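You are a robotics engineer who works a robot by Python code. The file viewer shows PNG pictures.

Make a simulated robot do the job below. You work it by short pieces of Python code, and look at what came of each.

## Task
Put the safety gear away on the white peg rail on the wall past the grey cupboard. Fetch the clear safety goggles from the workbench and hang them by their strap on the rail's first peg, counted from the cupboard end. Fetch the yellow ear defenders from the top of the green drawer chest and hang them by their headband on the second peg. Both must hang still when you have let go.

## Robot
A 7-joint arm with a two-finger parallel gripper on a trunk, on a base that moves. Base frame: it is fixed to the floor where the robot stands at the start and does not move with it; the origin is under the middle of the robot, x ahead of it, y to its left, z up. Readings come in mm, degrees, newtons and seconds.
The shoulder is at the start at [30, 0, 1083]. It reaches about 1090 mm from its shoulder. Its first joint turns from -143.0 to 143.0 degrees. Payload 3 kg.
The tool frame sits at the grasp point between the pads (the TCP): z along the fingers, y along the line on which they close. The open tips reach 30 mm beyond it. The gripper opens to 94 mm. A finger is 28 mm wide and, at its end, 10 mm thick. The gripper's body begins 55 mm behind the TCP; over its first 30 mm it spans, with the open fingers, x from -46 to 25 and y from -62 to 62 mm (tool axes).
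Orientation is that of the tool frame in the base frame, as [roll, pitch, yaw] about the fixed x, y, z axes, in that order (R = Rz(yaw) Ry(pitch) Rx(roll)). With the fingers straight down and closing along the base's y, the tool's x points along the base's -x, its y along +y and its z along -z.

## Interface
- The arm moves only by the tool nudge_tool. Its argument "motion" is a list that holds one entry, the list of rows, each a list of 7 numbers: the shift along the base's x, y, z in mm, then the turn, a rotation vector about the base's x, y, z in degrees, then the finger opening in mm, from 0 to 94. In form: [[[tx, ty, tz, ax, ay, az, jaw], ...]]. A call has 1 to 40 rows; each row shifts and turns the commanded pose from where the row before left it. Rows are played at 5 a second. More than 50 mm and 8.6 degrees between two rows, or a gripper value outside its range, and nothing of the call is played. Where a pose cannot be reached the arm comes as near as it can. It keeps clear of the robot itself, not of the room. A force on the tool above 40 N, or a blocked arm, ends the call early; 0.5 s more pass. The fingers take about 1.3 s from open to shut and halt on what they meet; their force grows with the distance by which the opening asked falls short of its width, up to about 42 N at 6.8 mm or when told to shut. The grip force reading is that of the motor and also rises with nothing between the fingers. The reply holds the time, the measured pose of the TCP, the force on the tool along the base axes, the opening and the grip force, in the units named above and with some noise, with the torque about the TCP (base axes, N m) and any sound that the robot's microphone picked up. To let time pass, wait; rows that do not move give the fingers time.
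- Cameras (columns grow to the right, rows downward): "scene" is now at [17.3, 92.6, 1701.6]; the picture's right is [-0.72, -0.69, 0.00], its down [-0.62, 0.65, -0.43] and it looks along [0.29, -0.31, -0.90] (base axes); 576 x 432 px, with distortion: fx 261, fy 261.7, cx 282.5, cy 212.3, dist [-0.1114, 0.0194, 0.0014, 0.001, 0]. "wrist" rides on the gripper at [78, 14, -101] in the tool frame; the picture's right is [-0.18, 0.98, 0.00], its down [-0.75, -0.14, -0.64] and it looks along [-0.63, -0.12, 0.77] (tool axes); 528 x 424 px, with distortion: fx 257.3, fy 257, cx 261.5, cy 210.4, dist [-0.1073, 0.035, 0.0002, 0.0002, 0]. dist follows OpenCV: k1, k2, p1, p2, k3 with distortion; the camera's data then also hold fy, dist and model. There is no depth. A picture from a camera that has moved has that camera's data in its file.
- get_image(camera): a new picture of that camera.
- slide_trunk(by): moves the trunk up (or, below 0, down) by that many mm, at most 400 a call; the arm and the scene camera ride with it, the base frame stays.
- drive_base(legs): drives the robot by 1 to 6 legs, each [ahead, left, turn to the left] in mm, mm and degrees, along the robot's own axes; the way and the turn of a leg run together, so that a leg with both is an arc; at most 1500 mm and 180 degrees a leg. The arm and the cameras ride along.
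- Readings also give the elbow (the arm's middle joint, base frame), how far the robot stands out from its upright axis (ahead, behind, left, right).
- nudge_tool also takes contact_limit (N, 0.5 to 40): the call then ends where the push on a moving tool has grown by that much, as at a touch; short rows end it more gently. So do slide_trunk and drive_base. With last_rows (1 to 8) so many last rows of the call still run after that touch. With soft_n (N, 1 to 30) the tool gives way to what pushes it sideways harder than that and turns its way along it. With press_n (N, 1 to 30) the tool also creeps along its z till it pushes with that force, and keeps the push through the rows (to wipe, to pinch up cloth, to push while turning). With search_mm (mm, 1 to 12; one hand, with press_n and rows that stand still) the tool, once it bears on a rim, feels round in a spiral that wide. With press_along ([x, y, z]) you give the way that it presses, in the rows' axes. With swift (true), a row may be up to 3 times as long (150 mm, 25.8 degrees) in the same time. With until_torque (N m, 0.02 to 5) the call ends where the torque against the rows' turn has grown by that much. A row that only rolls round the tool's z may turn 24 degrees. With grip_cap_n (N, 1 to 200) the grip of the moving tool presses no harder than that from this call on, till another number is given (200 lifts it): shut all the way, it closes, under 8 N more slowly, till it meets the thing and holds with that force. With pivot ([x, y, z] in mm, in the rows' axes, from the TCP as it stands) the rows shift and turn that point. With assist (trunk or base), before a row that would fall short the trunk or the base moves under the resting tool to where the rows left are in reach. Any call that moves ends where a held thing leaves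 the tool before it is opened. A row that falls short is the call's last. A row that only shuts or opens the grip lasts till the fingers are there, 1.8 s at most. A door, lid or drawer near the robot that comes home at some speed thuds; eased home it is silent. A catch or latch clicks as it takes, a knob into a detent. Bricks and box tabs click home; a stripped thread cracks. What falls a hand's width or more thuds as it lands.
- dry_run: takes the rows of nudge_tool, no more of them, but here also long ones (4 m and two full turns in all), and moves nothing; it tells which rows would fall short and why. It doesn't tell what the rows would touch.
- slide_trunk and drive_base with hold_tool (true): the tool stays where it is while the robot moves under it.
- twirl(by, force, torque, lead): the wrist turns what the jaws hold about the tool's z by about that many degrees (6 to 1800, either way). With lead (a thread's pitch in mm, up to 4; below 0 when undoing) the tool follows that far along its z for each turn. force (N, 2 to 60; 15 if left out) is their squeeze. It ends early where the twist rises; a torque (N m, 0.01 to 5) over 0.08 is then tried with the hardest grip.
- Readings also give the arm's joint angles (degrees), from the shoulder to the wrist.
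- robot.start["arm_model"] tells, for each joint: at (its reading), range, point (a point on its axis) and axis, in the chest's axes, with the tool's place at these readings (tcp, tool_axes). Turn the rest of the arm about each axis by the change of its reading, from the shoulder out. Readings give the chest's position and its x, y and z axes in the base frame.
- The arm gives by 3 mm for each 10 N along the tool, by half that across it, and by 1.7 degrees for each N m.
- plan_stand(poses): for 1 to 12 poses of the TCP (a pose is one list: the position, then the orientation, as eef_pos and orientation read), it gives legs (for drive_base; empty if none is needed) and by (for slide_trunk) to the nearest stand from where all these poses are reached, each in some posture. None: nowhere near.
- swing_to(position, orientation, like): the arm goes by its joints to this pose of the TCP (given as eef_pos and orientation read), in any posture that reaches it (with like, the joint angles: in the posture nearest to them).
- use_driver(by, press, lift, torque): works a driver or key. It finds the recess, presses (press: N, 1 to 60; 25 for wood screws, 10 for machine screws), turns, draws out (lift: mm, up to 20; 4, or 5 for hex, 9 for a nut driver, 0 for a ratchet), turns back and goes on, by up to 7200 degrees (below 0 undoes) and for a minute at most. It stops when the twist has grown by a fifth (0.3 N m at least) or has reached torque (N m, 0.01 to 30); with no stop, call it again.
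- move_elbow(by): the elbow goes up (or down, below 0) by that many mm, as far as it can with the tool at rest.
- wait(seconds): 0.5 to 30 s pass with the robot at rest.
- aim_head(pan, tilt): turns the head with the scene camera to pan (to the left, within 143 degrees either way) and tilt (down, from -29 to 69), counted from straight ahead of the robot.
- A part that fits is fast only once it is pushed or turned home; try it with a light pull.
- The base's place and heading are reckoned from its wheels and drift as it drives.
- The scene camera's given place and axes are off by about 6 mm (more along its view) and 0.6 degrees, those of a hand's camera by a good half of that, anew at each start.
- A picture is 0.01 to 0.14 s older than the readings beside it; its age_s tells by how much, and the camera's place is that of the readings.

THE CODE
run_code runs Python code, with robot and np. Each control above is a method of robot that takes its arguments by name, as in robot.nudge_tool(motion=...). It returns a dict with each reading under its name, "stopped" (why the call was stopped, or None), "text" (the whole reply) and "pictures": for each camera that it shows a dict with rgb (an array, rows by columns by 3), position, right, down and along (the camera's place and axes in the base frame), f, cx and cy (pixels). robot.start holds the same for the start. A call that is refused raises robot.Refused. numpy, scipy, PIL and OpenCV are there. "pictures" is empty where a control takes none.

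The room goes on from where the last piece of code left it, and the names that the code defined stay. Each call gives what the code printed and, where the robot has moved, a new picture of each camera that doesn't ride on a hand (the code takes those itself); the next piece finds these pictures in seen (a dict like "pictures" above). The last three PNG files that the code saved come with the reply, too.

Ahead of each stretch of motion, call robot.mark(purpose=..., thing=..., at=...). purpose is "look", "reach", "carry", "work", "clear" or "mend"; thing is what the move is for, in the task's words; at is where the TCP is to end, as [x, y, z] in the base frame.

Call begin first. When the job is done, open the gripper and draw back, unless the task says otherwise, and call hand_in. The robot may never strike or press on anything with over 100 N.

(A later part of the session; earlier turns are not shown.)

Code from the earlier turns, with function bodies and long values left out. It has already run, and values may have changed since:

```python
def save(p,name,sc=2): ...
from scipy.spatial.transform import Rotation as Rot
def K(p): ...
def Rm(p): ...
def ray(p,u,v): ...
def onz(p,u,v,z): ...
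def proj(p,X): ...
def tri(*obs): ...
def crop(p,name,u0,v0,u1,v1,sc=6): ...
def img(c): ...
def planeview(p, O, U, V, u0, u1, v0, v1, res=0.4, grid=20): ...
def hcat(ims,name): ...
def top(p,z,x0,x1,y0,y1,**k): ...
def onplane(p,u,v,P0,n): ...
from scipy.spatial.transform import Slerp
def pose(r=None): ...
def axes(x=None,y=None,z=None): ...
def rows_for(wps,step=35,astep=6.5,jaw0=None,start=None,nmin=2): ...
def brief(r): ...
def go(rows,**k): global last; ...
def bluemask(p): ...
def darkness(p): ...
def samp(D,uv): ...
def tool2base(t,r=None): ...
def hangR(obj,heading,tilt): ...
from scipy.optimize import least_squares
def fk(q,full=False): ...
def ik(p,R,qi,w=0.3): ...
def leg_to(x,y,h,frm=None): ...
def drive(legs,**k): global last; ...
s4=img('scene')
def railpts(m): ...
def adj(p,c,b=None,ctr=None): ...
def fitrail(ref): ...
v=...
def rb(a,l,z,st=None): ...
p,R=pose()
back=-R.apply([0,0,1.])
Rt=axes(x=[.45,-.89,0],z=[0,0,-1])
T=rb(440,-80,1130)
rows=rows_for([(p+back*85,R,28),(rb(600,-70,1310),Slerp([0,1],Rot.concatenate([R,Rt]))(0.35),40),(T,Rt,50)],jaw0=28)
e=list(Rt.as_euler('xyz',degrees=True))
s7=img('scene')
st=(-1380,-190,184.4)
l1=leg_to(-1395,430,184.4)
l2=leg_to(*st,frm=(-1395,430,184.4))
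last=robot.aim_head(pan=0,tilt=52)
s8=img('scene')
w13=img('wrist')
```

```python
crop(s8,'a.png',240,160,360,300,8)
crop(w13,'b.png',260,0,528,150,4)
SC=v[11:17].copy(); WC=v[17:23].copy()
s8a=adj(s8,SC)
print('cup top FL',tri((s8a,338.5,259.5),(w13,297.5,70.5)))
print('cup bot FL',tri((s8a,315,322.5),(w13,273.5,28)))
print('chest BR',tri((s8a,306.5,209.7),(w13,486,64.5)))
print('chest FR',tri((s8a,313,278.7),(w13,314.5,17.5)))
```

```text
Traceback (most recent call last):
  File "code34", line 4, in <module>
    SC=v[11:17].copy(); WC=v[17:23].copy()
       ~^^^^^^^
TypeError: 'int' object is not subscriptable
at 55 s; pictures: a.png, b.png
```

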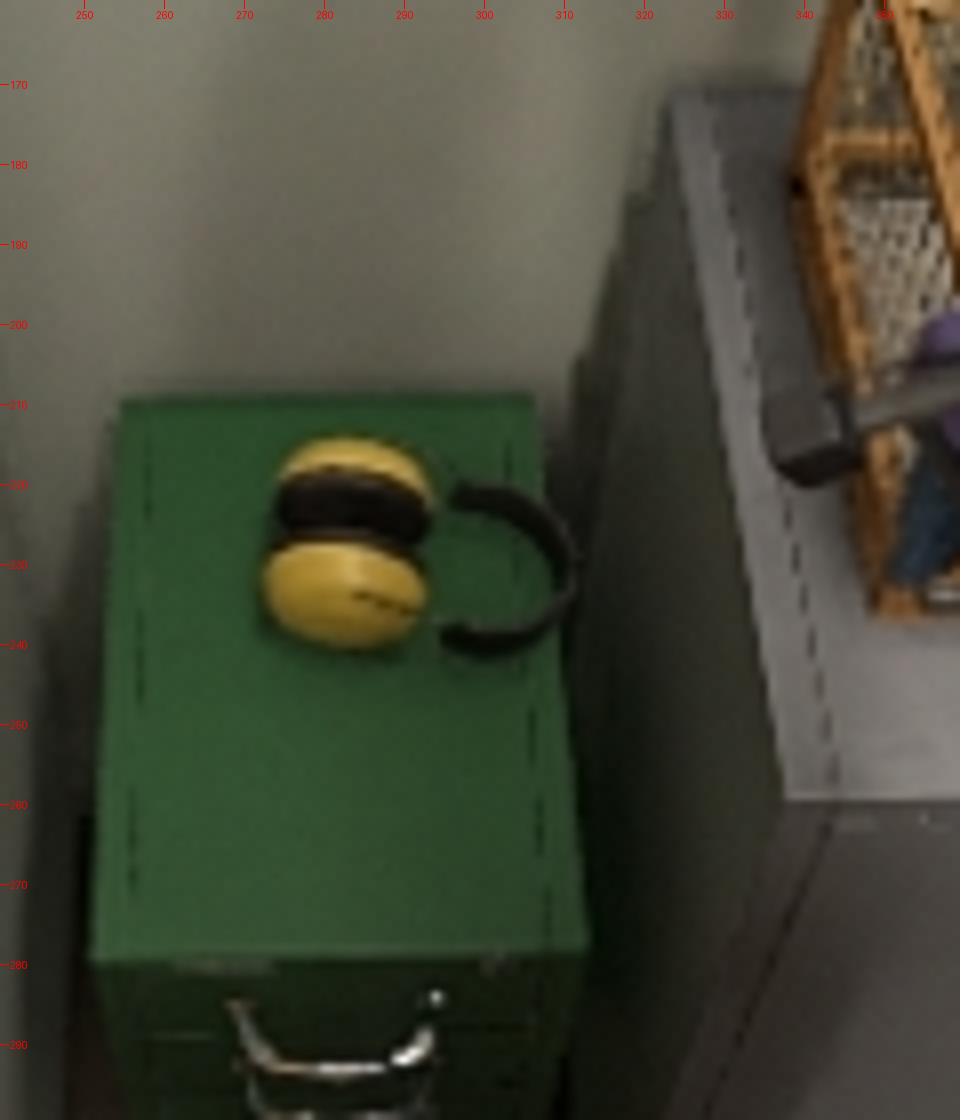

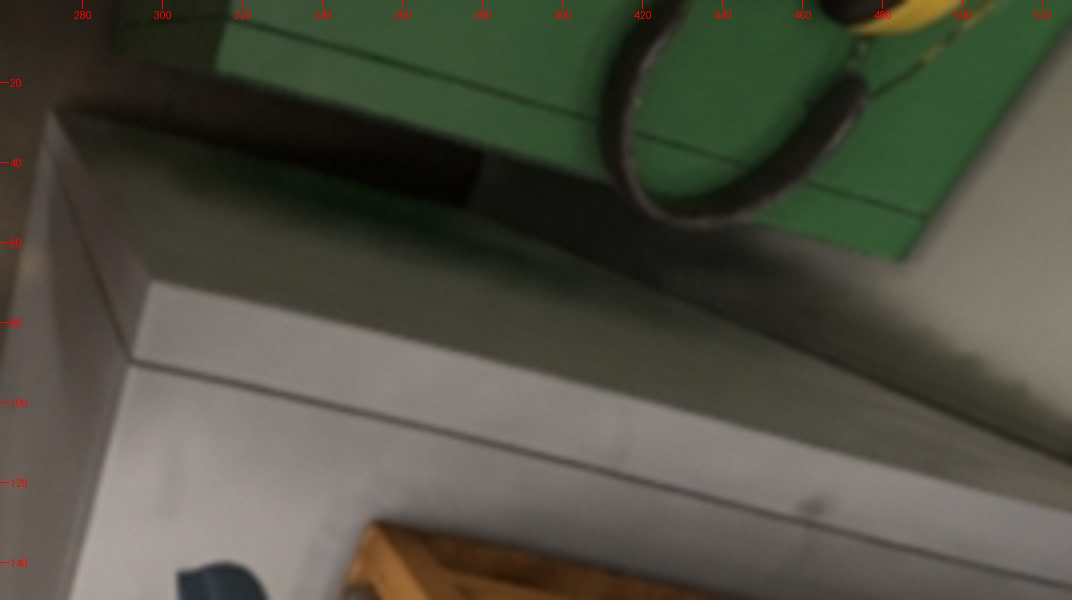

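```python
FIT=fitrail(1); SC=FIT[11:17].copy(); WC=FIT[17:23].copy()
s8a=adj(s8,SC); w13a=adj(w13,WC)
print('cup top FL',tri((s8a,337.7,259.3),(w13a,297.5,69.8)))
print('cup bot FL',tri((s8a,315,322.5),(w13a,273,28)))
print('chest BR',tri((s8a,306.2,209),(w13a,485.5,64.5)))
print('chest FR',tri((s8a,313,277.7),(w13a,313.5,17.3)))
print('band far end',tri((s8a,296,221.3),(w13a,474,20)))
print('cup BL',onz(s8a,323.3,171.3,890))
print('wall',onz(s8a,247,342,0),onz(s8a,243,420,0),'knob',tri((s8a,216,297.5),(adj(s4,SC),3,344)))
print('cage',[onz(s8a,*uv) for uv in [(354.5,116,1240),(350.5,236.5,890),(339,183,890)]])
hcat([top(s8a,655,-2300,-2040,-460,-180),top(w13a,655,-2300,-2040,-460,-180)],'a.png')
```

```text
rms 0.5479896879140712
[-2364.2   577.8  1401.3     5.1   126.     77.      6.6    62.1    60.7
    40.     49.2    -3.6     0.3    -8.8    -0.2    -0.1    -0.1     0.3
     0.2     2.6     0.2     0.1    -0.2     5.1    -1.6    -0.2]
[2.9 2.  2.1 0.2 0.6 0.7 0.2 0.5 1.8 0.8 0.5 2.5 2.6 3.9 0.2 0.2 0.1 1.9
 1.9 2.7 0.1 0.1 0.1 2.3 3.3 0.2]
cup top FL (array([-1864.1,  -174.6,   899. ]), [array([-0.4, -0.1]), array([-0.6,  1.2])])
cup bot FL (array([-1866.1,  -172.1,    51.7]), [array([-0.8, -0.3]), array([-0.8,  1.3])])
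chest BR (array([-2286.1,  -273.1,   644.4]), [array([-0., -0.]), array([-0. , -0.1])])
chest FR (array([-1906.3,  -236.8,   634.1]), [array([-0.2, -0.1]), array([-0.4,  0.5])])
band far end (array([-2194.6,  -324.2,   655.6]), [array([-0., -0.]), array([-0.2, -0.1])])
cup BL [-2319.1  -211.5   890. ]
wall [-1729.2  -580.2     0. ] [-1320.6  -547.3     0. ] knob (array([-1662.5,  -546.2,  1000.2]), [array([-0. ,  0.1]), array([ 0., -0.])])
cage [array([-2228.5,  -148.7,  1240. ]), array([-1968.9,  -116.8,   890. ]), array([-2249. ,  -143.2,   890. ])]
at 55 s; pictures: a.png
```

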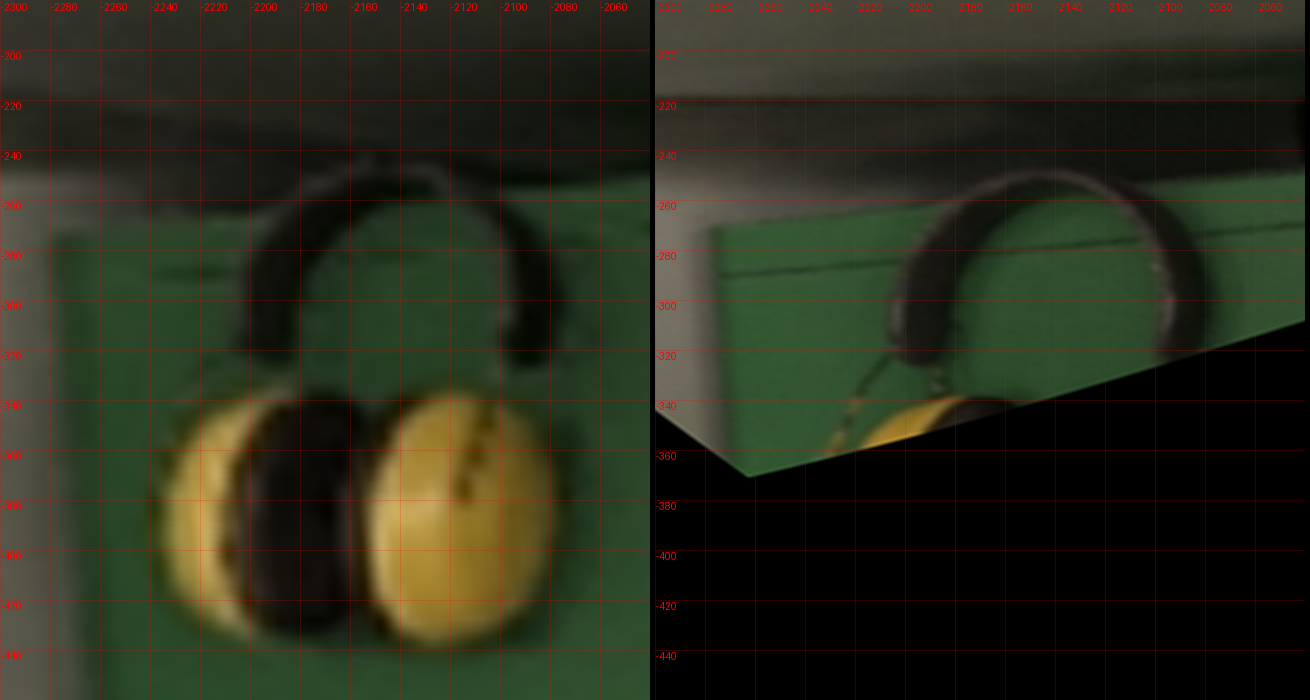

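```python
Re=axes(x=[.21,-.98,0],z=[0,0,-1])
st=(-1495,-235,184.4)
def emu(P,R,st):
    x,y,h=last['robot x, y, heading']; Z=Rot.from_euler('z',h-st[2],degrees=True)
    return Z.apply(np.array(P,float)-[st[0],st[1],0])+[x,y,0],Z*R
for z in (800,700,655):
    P,R_=emu([-2092,-291,z],Re,st)
    print(z,P,robot.dry_run(motion=[rows_for([(P,R_,45)])])['text'])
    print(robot.plan_stand(poses=[list(P)+list(R_.as_euler('xyz',degrees=True))])['text'])
```

```text
800 [-1984.5  -244.5   800. ] every row is in reach
legs: []
by: 0.0
700 [-1984.5  -244.5   700. ] every row is in reach
legs: []
by: 0.0
655 [-1984.5  -244.5   655. ] every row is in reach
legs: []
by: 0.0
at 55 s; pictures: scene
```

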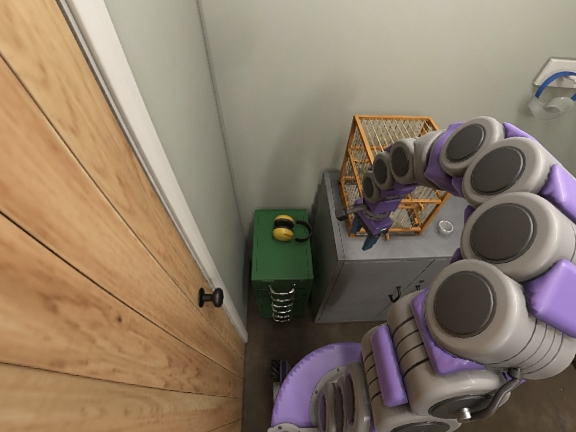

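```python
robot.mark(purpose='reach',thing='yellow ear defenders',at=[-2090,-295,780])
rows=rows_for([([-1895,-265,1010],Re,45)],jaw0=50)
go(rows)
drive([leg_to(*st)])
s9=img('scene'); save(s9,'s.png'); w14=img('wrist'); save(w14,'w.png')
```

```text
clock: 57.3
eef_pos: [-1896.9, -264.0, 1010.8]
orientation: [179.9, 0.1, -78.0]
ft_force: [-0.7, -0.2, 0.7]
torque: [-0.02, 0.01, 0.0]
gripper_width: 45.7
grip_force: 0.0
joint angles: [-9.7, 13.4, 7.6, 26.2, -20.3, 11.8, 98.3]
elbow: [-1783.2, -223.9, 1442.0]
joints allow a turn about the tool's z of: [110.0, -280.0]
trunk travel left (down, up): [-180.0, 210.0]
robot x, y, heading: [-1387.1, -192.7, -176.0]
stands out: [574.0, 299.0, 262.0, 264.0]
chest position: [-1387.7, -192.8, 1173.8]
chest axes: [[-0.9978, -0.066, -0.0024], [0.066, -0.9978, -0.0008], [-0.0024, -0.0009, 1.0]]
head pan, tilt: [0.1, 52.1]
clock: 59.1
eef_pos: [-2006.4, -310.3, 1010.8]
orientation: [179.9, 0.2, -77.5]
ft_force: [0.2, 0.5, 0.7]
torque: [-0.03, 0.0, 0.04]
gripper_width: 45.7
grip_force: 0.1
joint angles: [-9.8, 13.5, 7.6, 26.2, -20.3, 11.8, 98.3]
elbow: [-1892.3, -269.3, 1442.0]
trunk travel left (down, up): [-180.0, 210.0]
robot x, y, heading: [-1494.7, -237.0, -175.5]
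stands out: [574.0, 290.0, 257.0, 264.0]
chest position: [-1497.6, -235.0, 1172.8]
chest axes: [[-0.9972, -0.0752, -0.0025], [0.0752, -0.9972, -0.0007], [-0.0025, -0.0009, 1.0]]
head pan, tilt: [0.1, 52.1]
at 59 s; pictures: scene, s.png, w.png
```

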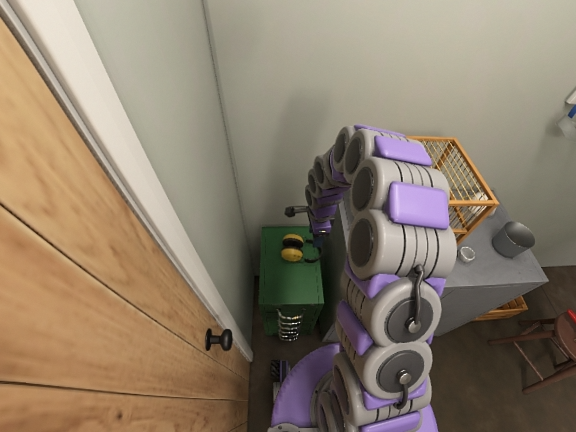

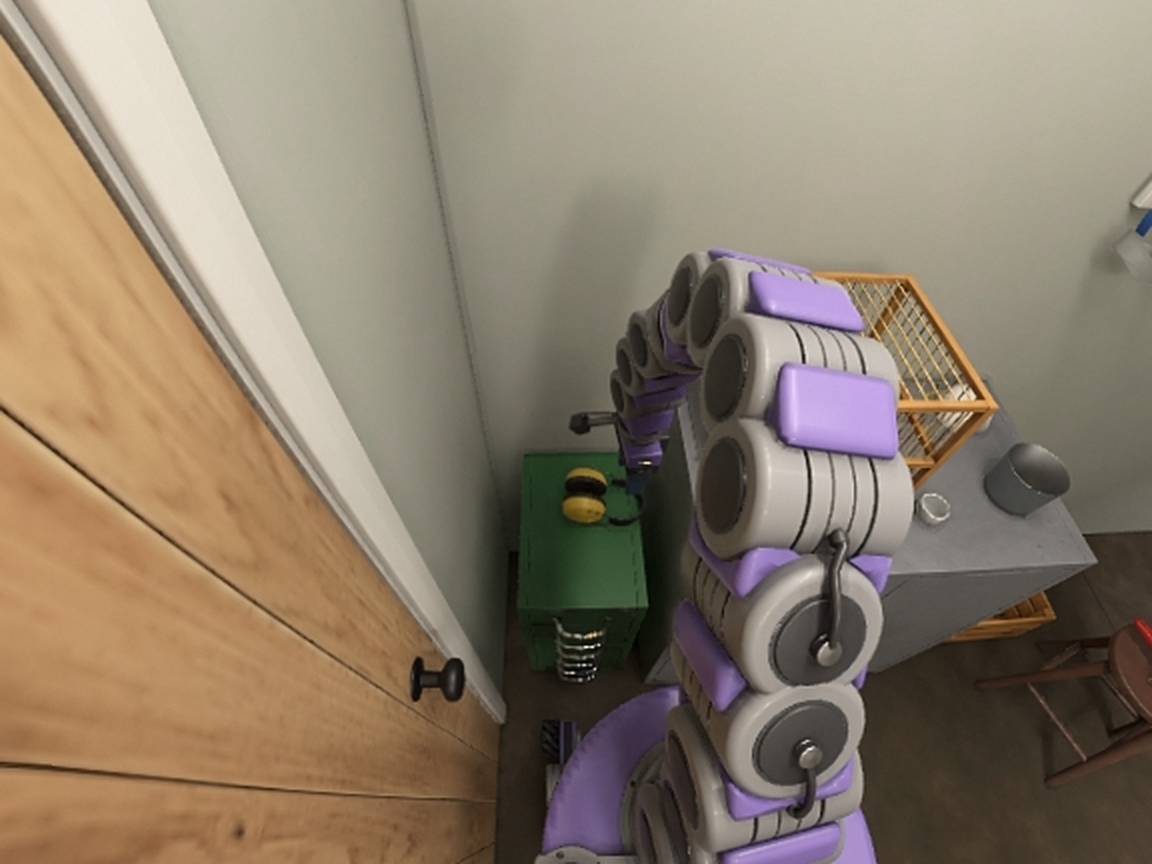

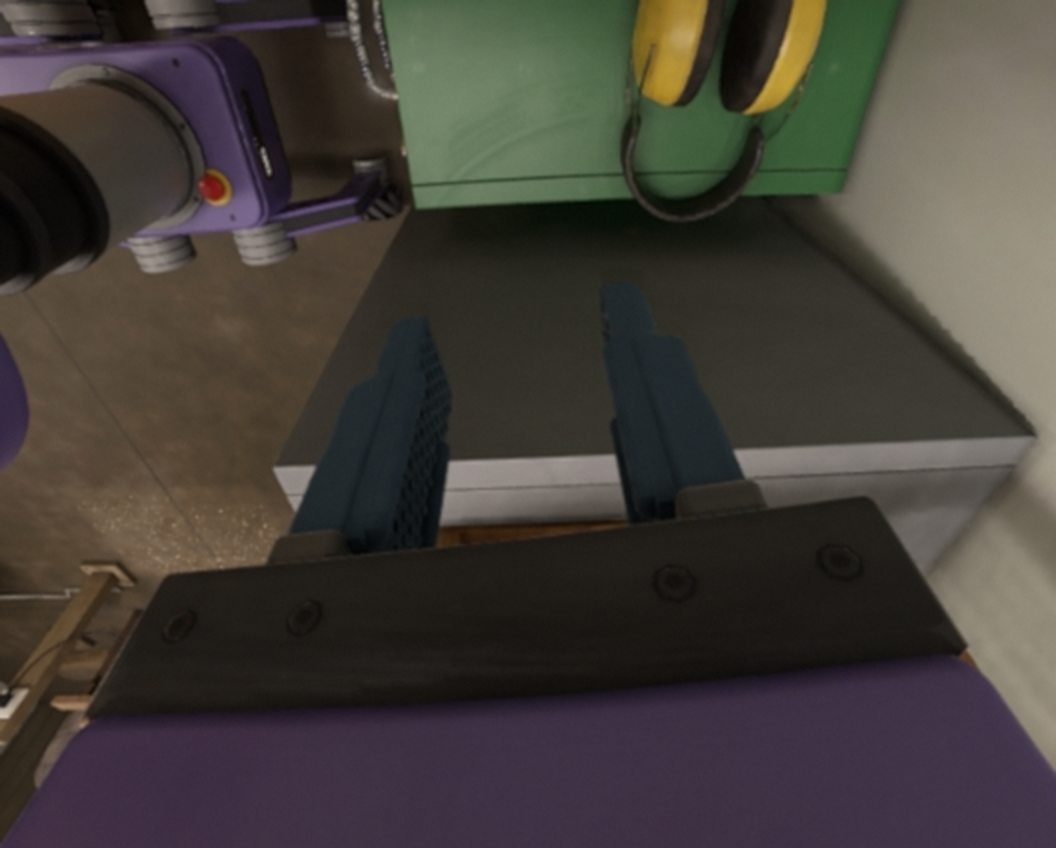

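```python
print('cup top FL',tri((w13,297.5,69.8),(w14,137,233.5)),'cup BL',onz(w14,517.5,217,899))
print('chest BR',tri((w13,485.5,64.5),(w14,421.5,95.5)),'FR',tri((w13,313.5,17.3),(w14,207.5,104.5)))
rows=rows_for([([-2086,-298,770],Re,42)],jaw0=45)
print(robot.dry_run(motion=[rows])['text'])
go(rows)
w15=img('wrist'); save(w15,'w.png')
```

```text
cup top FL (array([-1863.4,  -176.5,   905. ]), [array([0.2, 0.4]), array([-0.3, -0.3])]) cup BL [-2315.7  -210.9   899. ]
chest BR (array([-2305.5,  -272.3,   624.3]), [array([0.2, 0.3]), array([-0.4, -0.3])]) FR (array([-1907.6,  -237.1,   629.5]), [array([-0. , -0.1]), array([0.1, 0.1])])
every row is in reach
clock: 61.4
eef_pos: [-2085.7, -299.0, 770.8]
orientation: [-179.9, 0.2, -77.9]
ft_force: [1.6, 0.6, 0.1]
torque: [0.01, 0.01, 0.01]
gripper_width: 42.5
grip_force: 0.1
joint angles: [-17.6, 27.5, 12.7, 16.5, -6.3, 10.3, 80.0]
elbow: [-1981.7, -296.2, 1211.4]
joints allow a turn about the tool's z of: [110.0, -280.0]
trunk travel left (down, up): [-180.0, 210.0]
robot x, y, heading: [-1494.7, -236.9, -175.5]
stands out: [645.0, 289.0, 257.0, 264.0]
chest position: [-1498.6, -235.6, 1171.5]
chest axes: [[-0.9972, -0.0752, -0.0031], [0.0752, -0.9972, -0.001], [-0.0031, -0.0012, 1.0]]
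head pan, tilt: [0.1, 52.1]
at 61 s; pictures: scene, w.png
```

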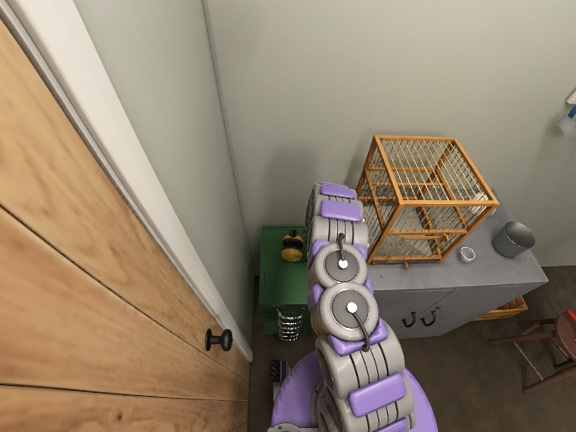

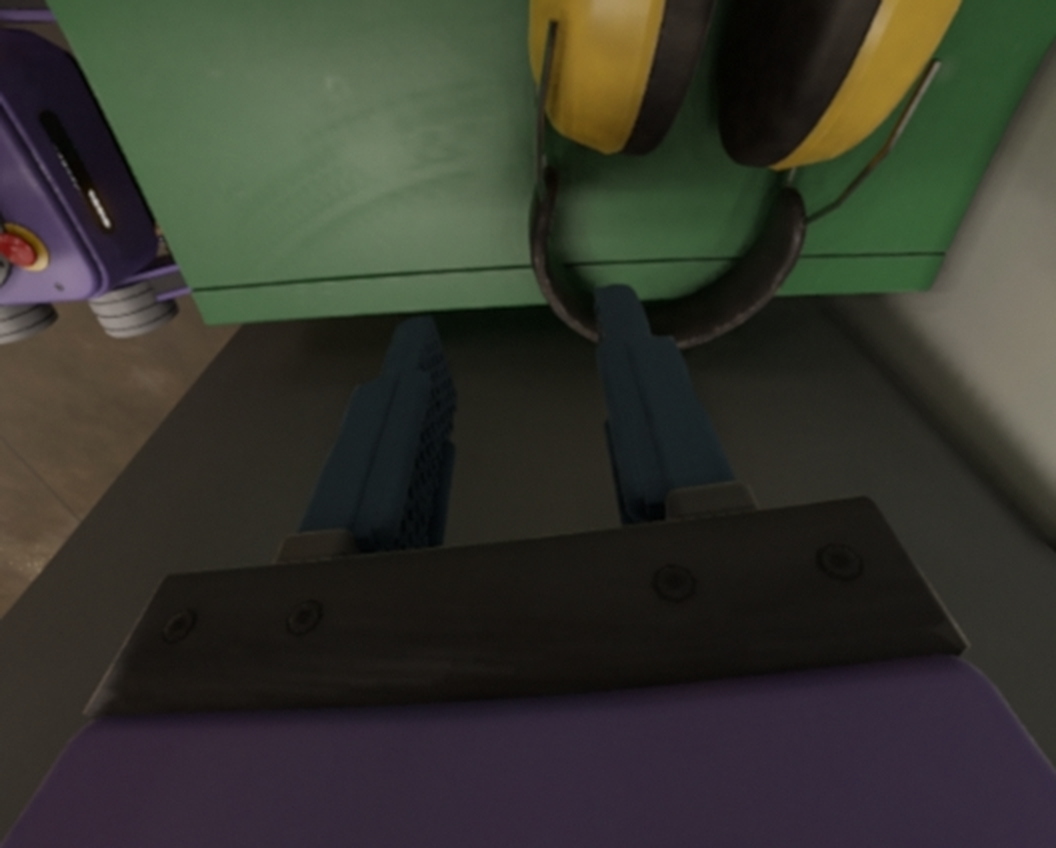

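```python
def bright(p,g=0.55): return {**p,'rgb':(255*(p['rgb']/255.)**g).astype(np.uint8)}
crop(bright(w14),'a.png',300,0,430,125,7); crop(bright(w15),'b.png',250,0,490,190,4)
print('chest BR',tri((w14,421.5,95.5),(w15,465,145.5)),'FR',tri((w14,207.5,104.5),(w15,103,162)))
print('wire top near',tri((w14,326,22.5),(w15,276.5,11)))
hcat([top(bright(w14),660,-2240,-2060,-440,-220,res=.3),top(bright(w15),660,-2240,-2060,-440,-220,res=.3)],'c.png')
```

```text
chest BR (array([-2301.4,  -273.8,   632.6]), [array([ 0., -0.]), array([-0.1,  0.1])]) FR (array([-1905.4,  -234.1,   619.4]), [array([0., 0.]), array([ 0., -0.])])
wire top near (array([-2092.7,  -376.6,   684.5]), [array([ 0.2, -0.6]), array([-0.3,  1.4])])
at 61 s; pictures: a.png, b.png, c.png
```

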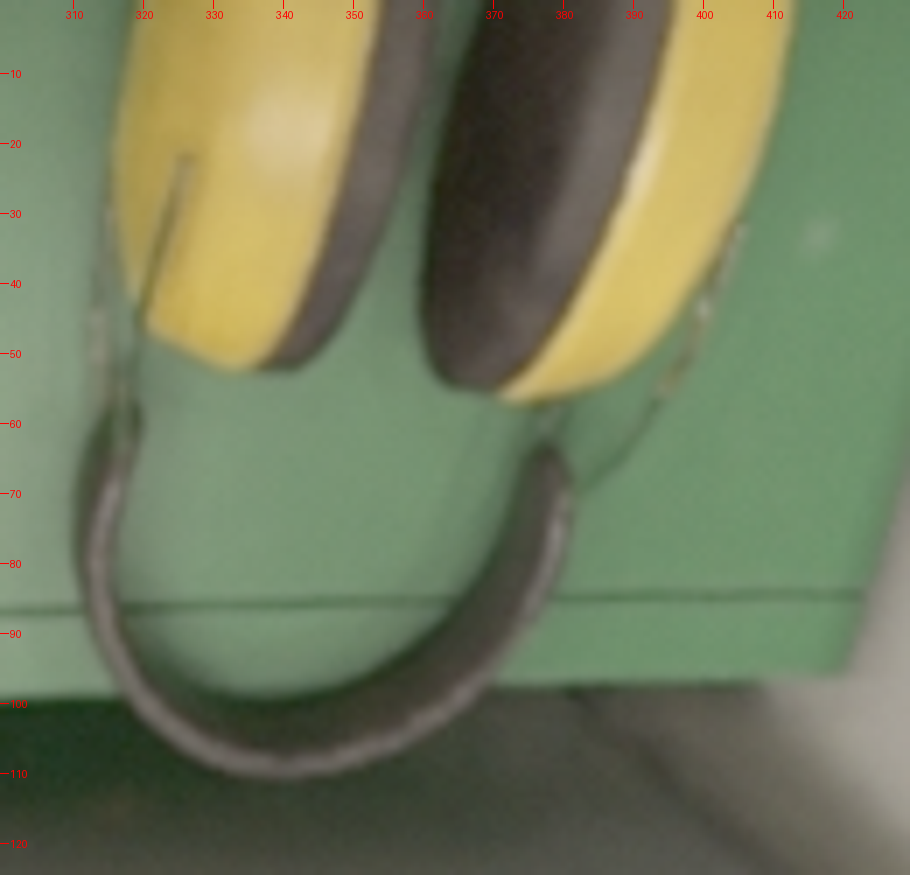

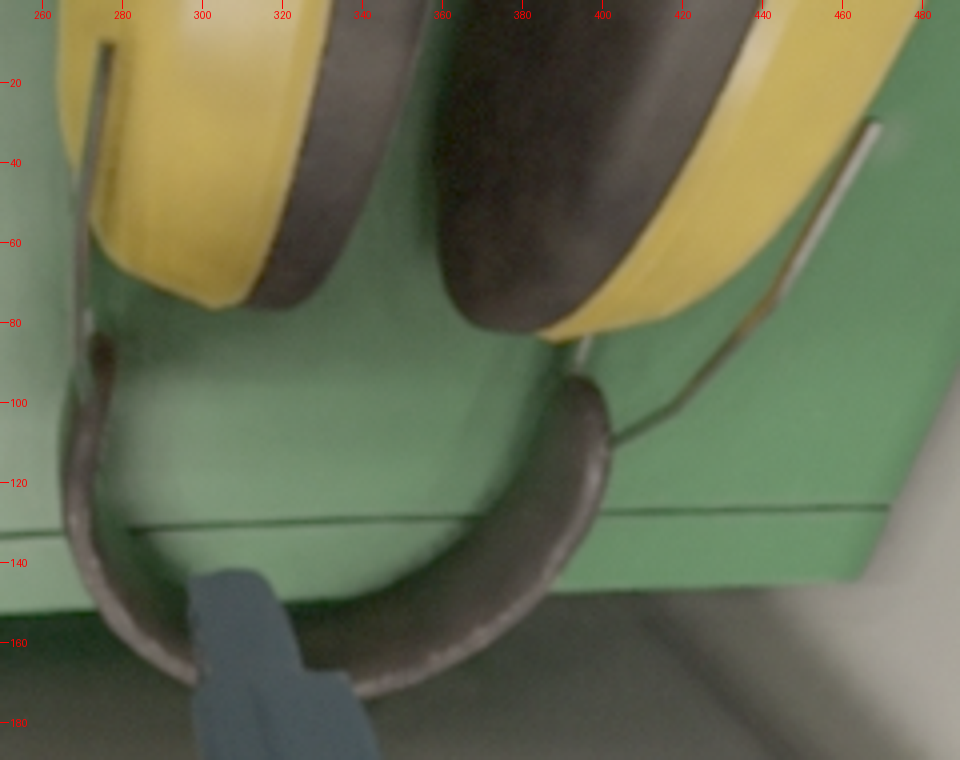

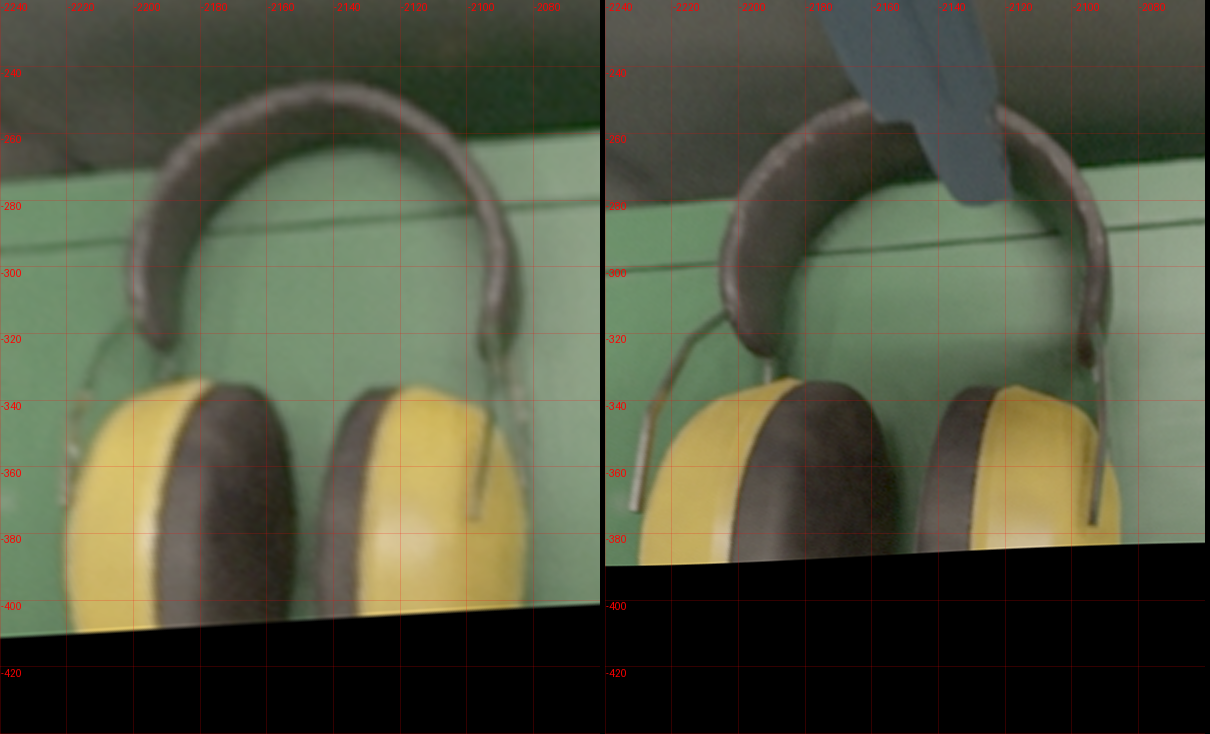

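```python
top14=[(316,68),(313.7,76),(313.5,83),(315,92),(319,100),(326,106),(334,108.7),(341,109.2),(350,107.5),(360,103),(368,96.5),(375,87),(378.7,78),(379.6,71)]
top15=[(272,108),(269,120),(269,131),(271,142),(277,153),(286,162),(296,167.5),(342,171.5),(358,165),(372,157),(385,145),(394,132),(399,120),(400.5,110)]
top13=[(425,8),(419.5,20),(416.7,30),(416,39),(418,47),(424,53),(433,55.3),(443,53.7),(453,48.7),(463,41),(471,32),(475.5,25)]
bot14=[(324,94.5),(331,98.3),(338,99.3),(346,98),(355,94.3),(363,88.5),(369,81),(373,72)]
bot15=[(281,131),(288,140),(296,145),(326,150),(342,147),(357,139),(370,128),(381,114),(388,101)]
def bandfit():
    def circ(m,h,R):
        c=m[:3];N=Rot.from_rotvec([m[3],m[4],0],degrees=True);a=np.radians(np.arange(-40,221,.5))
        return c+N.apply(np.c_[R*np.cos(a),R*m[7]*np.sin(a),np.full(len(a),h)])
    def d(p,pts,C):
        uv=proj(p,C);o=[]
        for q in pts:
            i=min(np.argmin(((uv-q)**2).sum(1)),len(uv)-2);t=uv[i+1]-uv[i];t/=np.linalg.norm(t);e=q-uv[i];o.append(t[0]*e[1]-t[1]*e[0])
        return o
    def f(m):
        T=circ(m,m[6],m[5]);B=circ(m,-m[6],m[5]-1.5)
        p13={**w13,'position':np.array(w13['position'])+[m[8],m[9],0]}
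        return np.r_[d(w14,top14,T),d(w15,top15,T),d(p13,top13,T),d(w14,bot14,B),d(w15,bot15,B),m[8]/3*.5,m[9]/3*.5,(m[7]-1)*5,m[4]/2*.5]
    s=least_squares(f,[-2145,-302,650,-10,0,55,15,1,0,0]);print(s.x,np.sqrt(np.mean(s.fun**2)));print(np.sqrt(np.diag(np.linalg.inv(s.jac.T@s.jac)))*.5);return s.x
np.set_printoptions(precision=2,suppress=True)
B=bandfit()
print('wire far',tri((w14,405.5,31),(w15,468.5,30.5)),'near',tri((w14,326,21.5),(w15,276.5,10.5)))
print('spot',tri((w14,416,33.3),(w15,472,33)))
```

```text
[-2144.62  -304.29   653.22   -16.67     3.42    52.26    15.69     1.12
    -0.03     4.36] 0.6685830208096697
[0.36 0.6  1.23 0.84 0.37 0.34 0.27 0.02 0.5  0.77]
wire far (array([-2196.01,  -374.31,   711.04]), [array([ 0. , -0.1]), array([-0.2,  0.4])]) near (array([-2092.84,  -377.28,   682.57]), [array([ 0.1, -0.2]), array([-0.1,  0.5])])
spot (array([-2246.8 ,  -370.31,   643.27]), [array([ 0.1, -0.6]), array([-0.5,  1.3])])
at 61 s; pictures: none, as the robot has not moved
```

```python
Re=axes(x=[np.sin(np.radians(7)),-np.cos(np.radians(7)),0],z=[0,0,-1])
robot.mark(purpose='reach',thing='yellow ear defenders',at=[-2093,-297,654])
go(rows_for([([-2093,-297,698],Re,38)],jaw0=42,step=25))
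w16=img('wrist'); save(bright(w16,.7),'w.png')
hcat([top(bright(w15),666,-2220,-2060,-400,-230,res=.3),top(bright(w16),666,-2220,-2060,-400,-230,res=.3)],'c.png')
```

```text
clock: 63.0
eef_pos: [-2093.1, -298.0, 695.7]
orientation: [179.8, -0.1, -82.8]
ft_force: [0.4, -0.4, 0.4]
torque: [0.03, 0.0, 0.04]
gripper_width: 38.3
grip_force: 0.0
joint angles: [-17.4, 32.1, 11.2, 13.1, 4.8, 10.6, 78.4]
elbow: [-1982.9, -301.5, 1131.7]
joints allow a turn about the tool's z of: [100.0, -280.0]
trunk travel left (down, up): [-180.0, 210.0]
robot x, y, heading: [-1494.7, -236.9, -175.5]
stands out: [656.0, 289.0, 257.0, 264.0]
chest position: [-1498.6, -235.6, 1171.5]
chest axes: [[-0.9972, -0.0752, -0.0032], [0.0752, -0.9972, -0.001], [-0.0031, -0.0012, 1.0]]
head pan, tilt: [0.1, 52.1]
at 63 s; pictures: scene, w.png, c.png
```

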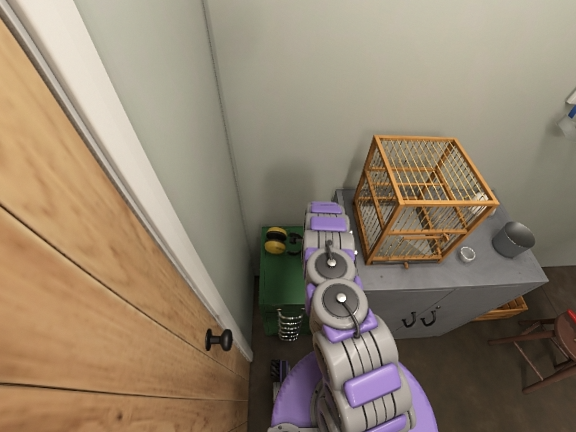

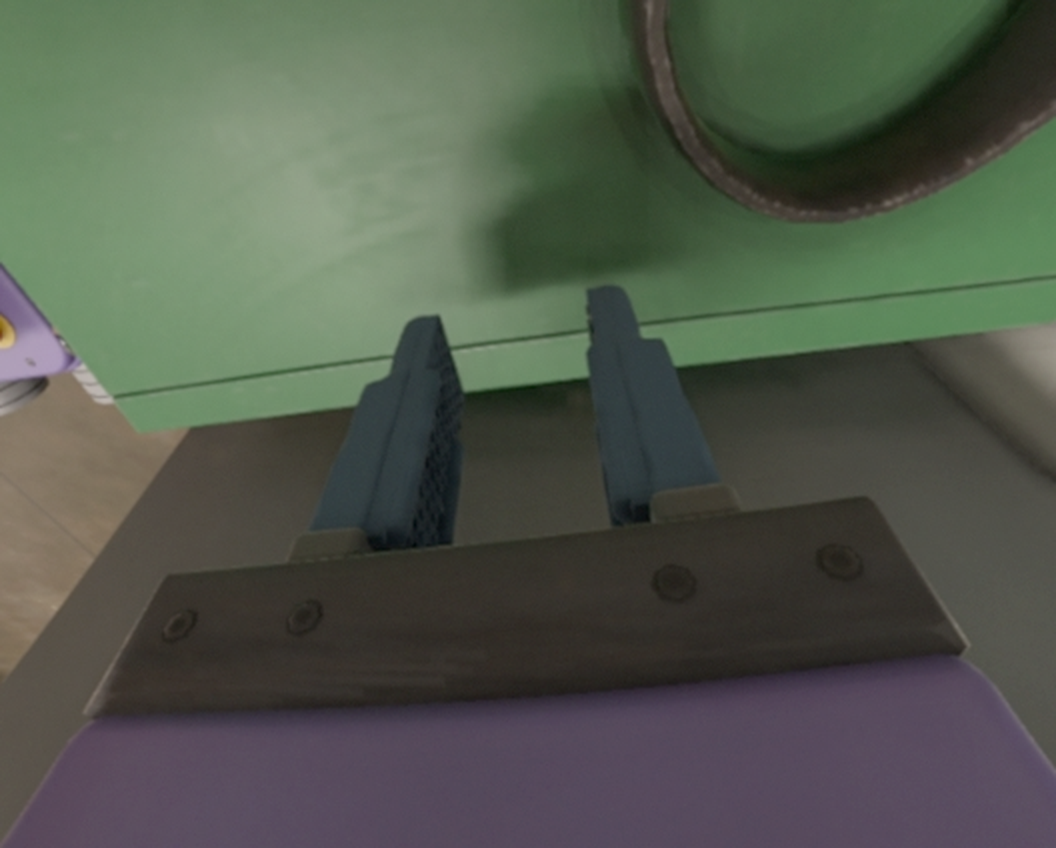

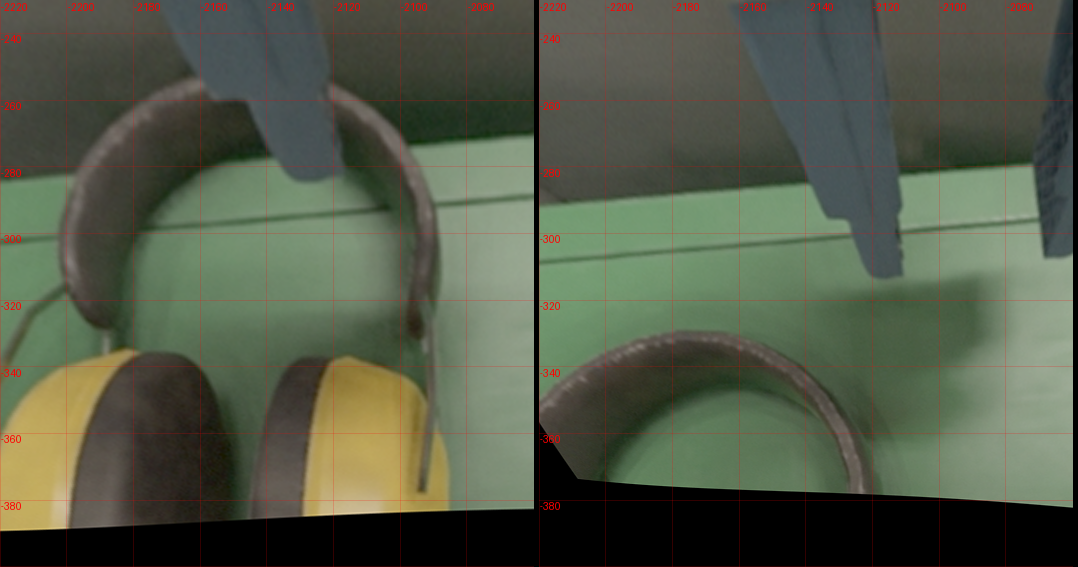

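```python
s10=seen['scene']
s11=img('scene'); w17=img('wrist')
import time; time.sleep(1.0)
s12=img('scene'); w18=img('wrist')
crop(bright(s12,.7),'a.png',245,210,335,310,10); save(bright(w18,.7),'w.png')
hcat([top(bright(adj(s9,SC)),660,-2300,-2040,-540,-220),top(bright(adj(s12,SC)),660,-2300,-2040,-540,-220)],'c.png')
print(np.abs(w16['rgb'].astype(float)-w18['rgb']).mean(),np.abs(w17['rgb'].astype(float)-w18['rgb']).mean())
```

```text
2.0611718601105395 4.387033662092624
at 63 s; pictures: a.png, w.png, c.png
```

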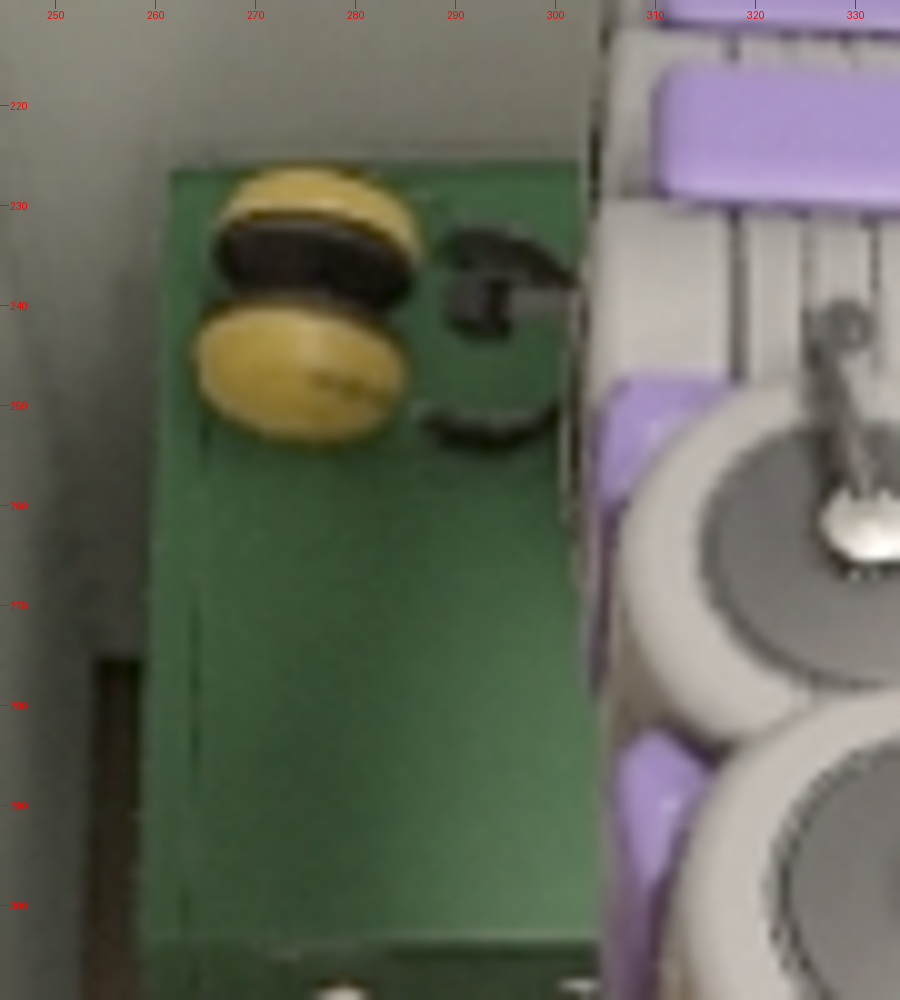

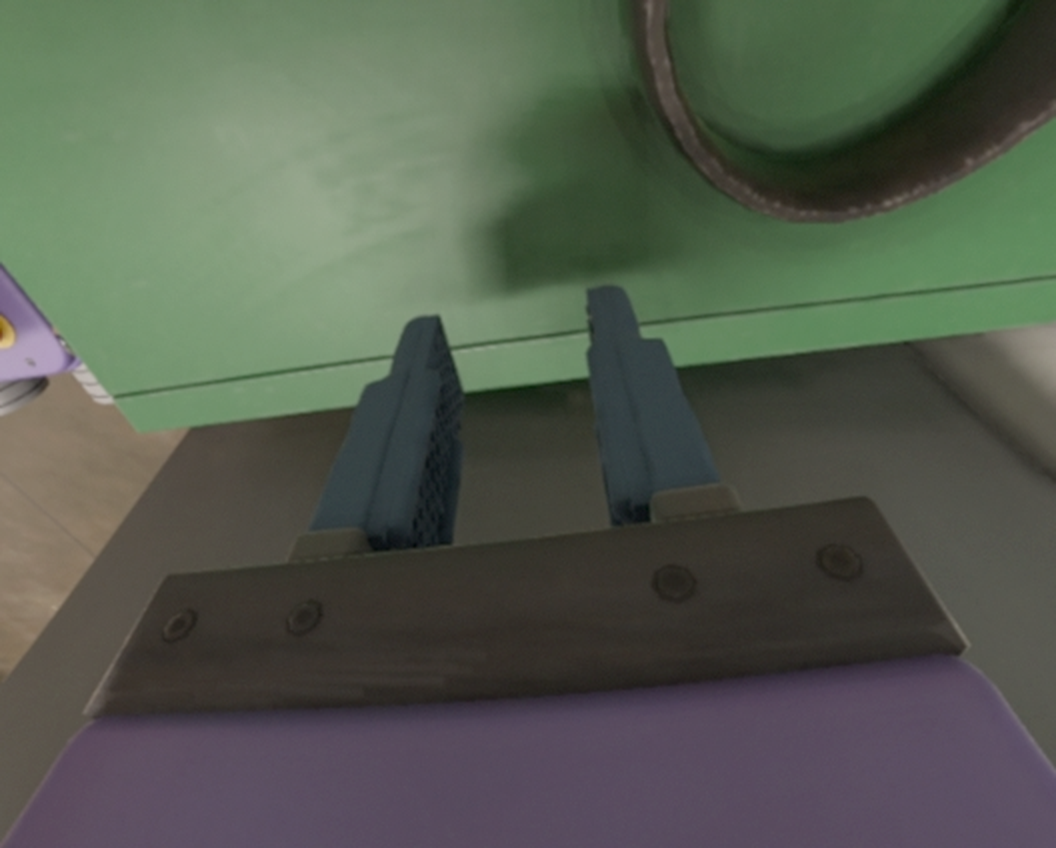

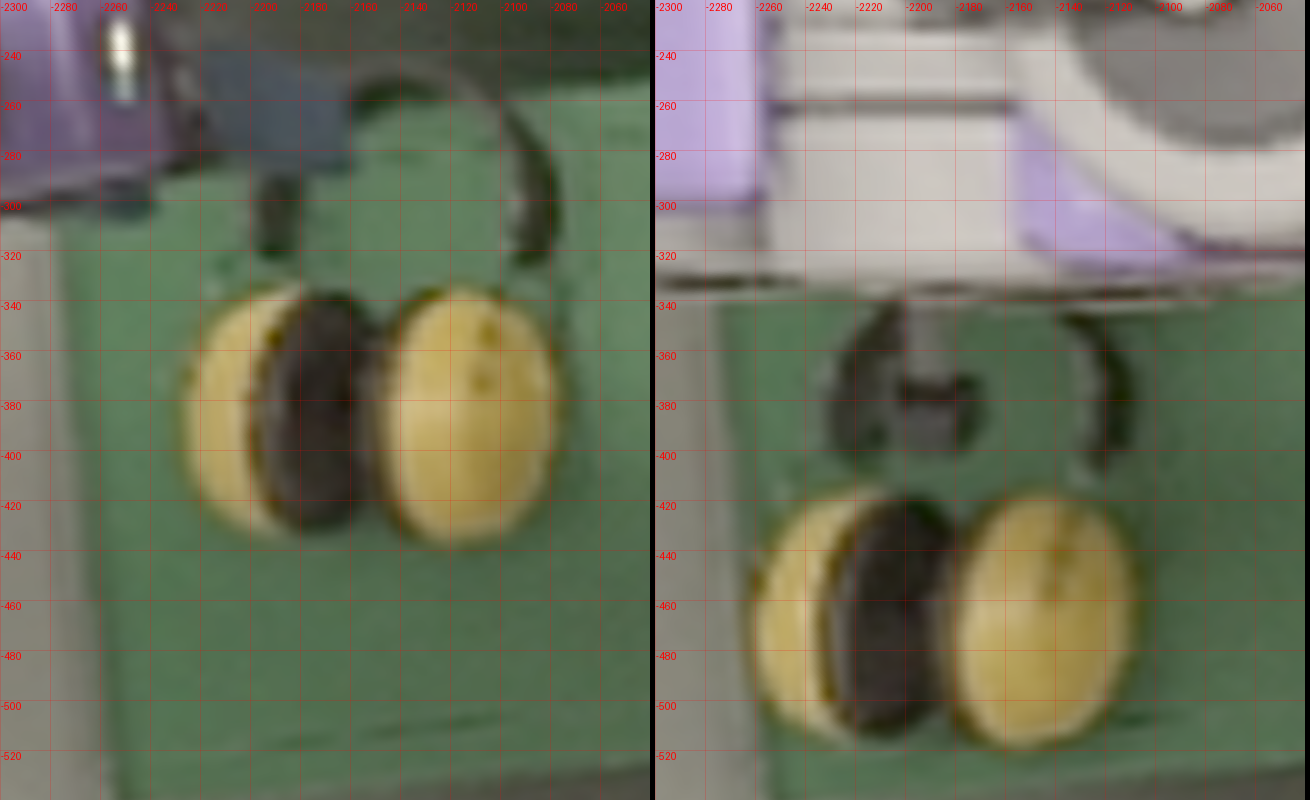

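```python
top18=[(327.5,5),(328,25),(333,47),(341,66),(353,83),(370,97),(390,105.5),(412,108),(435,104),(460,95),(485,81),(505,68),(524,54)]
def circ(m,h,R):
    N=Rot.from_euler('z',m[8],degrees=True)*Rot.from_rotvec([m[3],m[4],0],degrees=True);a=np.radians(np.arange(-40,221,.5))
    return m[:3]+N.apply(np.c_[R*np.cos(a),R*m[7]*np.sin(a),np.full(len(a),h)])
def dcurve(p,pts,C):
    uv=proj(p,C);o=[]
    for q in pts:
        i=min(np.argmin(((uv-q)**2).sum(1)),len(uv)-2);t=uv[i+1]-uv[i];t/=np.linalg.norm(t);e=q-uv[i];o.append(t[0]*e[1]-t[1]*e[0])
    return np.array(o)
def mk(x): return np.r_[x[0],x[1],B[2]+x[3],B[3:8],x[2]]
s=least_squares(lambda x:np.r_[dcurve(w18,top18,circ(mk(x),B[6],B[5])),x[2]/4,x[3]/4],[-2176,-385,0,0]);print(s.x,s.fun)
B2=mk(s.x);Cm=circ(B2,0,B2[5]);G=Cm[94];print('grasp',G,'tangent',Cm[84]-Cm[104])
rows=rows_for([([-2108,-340,706],Re,38),([G[0],G[1],700],Re,38)],step=22)
print(robot.dry_run(motion=[rows])['text'])
print(robot.dry_run(motion=[rows+[[0,0,-24,0,0,0,38]]*2])['text'])
```

```text
[-2177.29  -387.67     2.3      3.06] [ 0.28  0.81  0.03 -0.56 -0.92 -0.73  0.22  1.1   0.67  0.46 -0.36 -0.32
 -0.25  0.58  0.77]
grasp [-2125.88  -379.23   651.19] tangent [ 1.58 -9.62  2.83]
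every row is in reach
every row is in reach
at 63 s; pictures: scene
```

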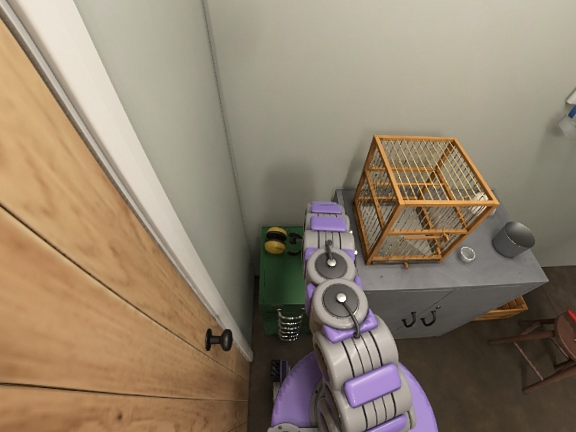

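```python
robot.mark(purpose='reach',thing='yellow ear defenders',at=[-2126,-378,656])
rows=rows_for([([-2110,-340,706],Re,38),([-2125.5,-378,702],Re,38)],step=22)
go(rows)
w19=img('wrist'); save(bright(w19,.7),'w.png')
hcat([top(bright(w18),668,-2250,-2090,-480,-310,res=.3),top(bright(w19),668,-2250,-2090,-480,-310,res=.3)],'c.png')
```

```text
clock: 64.8
eef_pos: [-2125.9, -378.1, 702.6]
orientation: [-179.9, 0.0, -83.4]
ft_force: [1.0, -0.3, 0.1]
torque: [0.02, -0.04, 0.0]
gripper_width: 38.3
grip_force: 0.1
joint angles: [-23.1, 34.0, 9.6, 8.6, 5.7, 14.9, 88.0]
elbow: [-1981.8, -363.3, 1115.1]
joints allow a turn about the tool's z of: [90.0, -280.0]
trunk travel left (down, up): [-180.0, 210.0]
robot x, y, heading: [-1494.7, -236.9, -175.5]
stands out: [690.0, 289.0, 257.0, 264.0]
chest position: [-1499.1, -235.4, 1171.2]
chest axes: [[-0.9972, -0.0752, -0.0032], [0.0752, -0.9972, -0.0015], [-0.0031, -0.0017, 1.0]]
head pan, tilt: [0.1, 52.1]
at 65 s; pictures: scene, w.png, c.png
```

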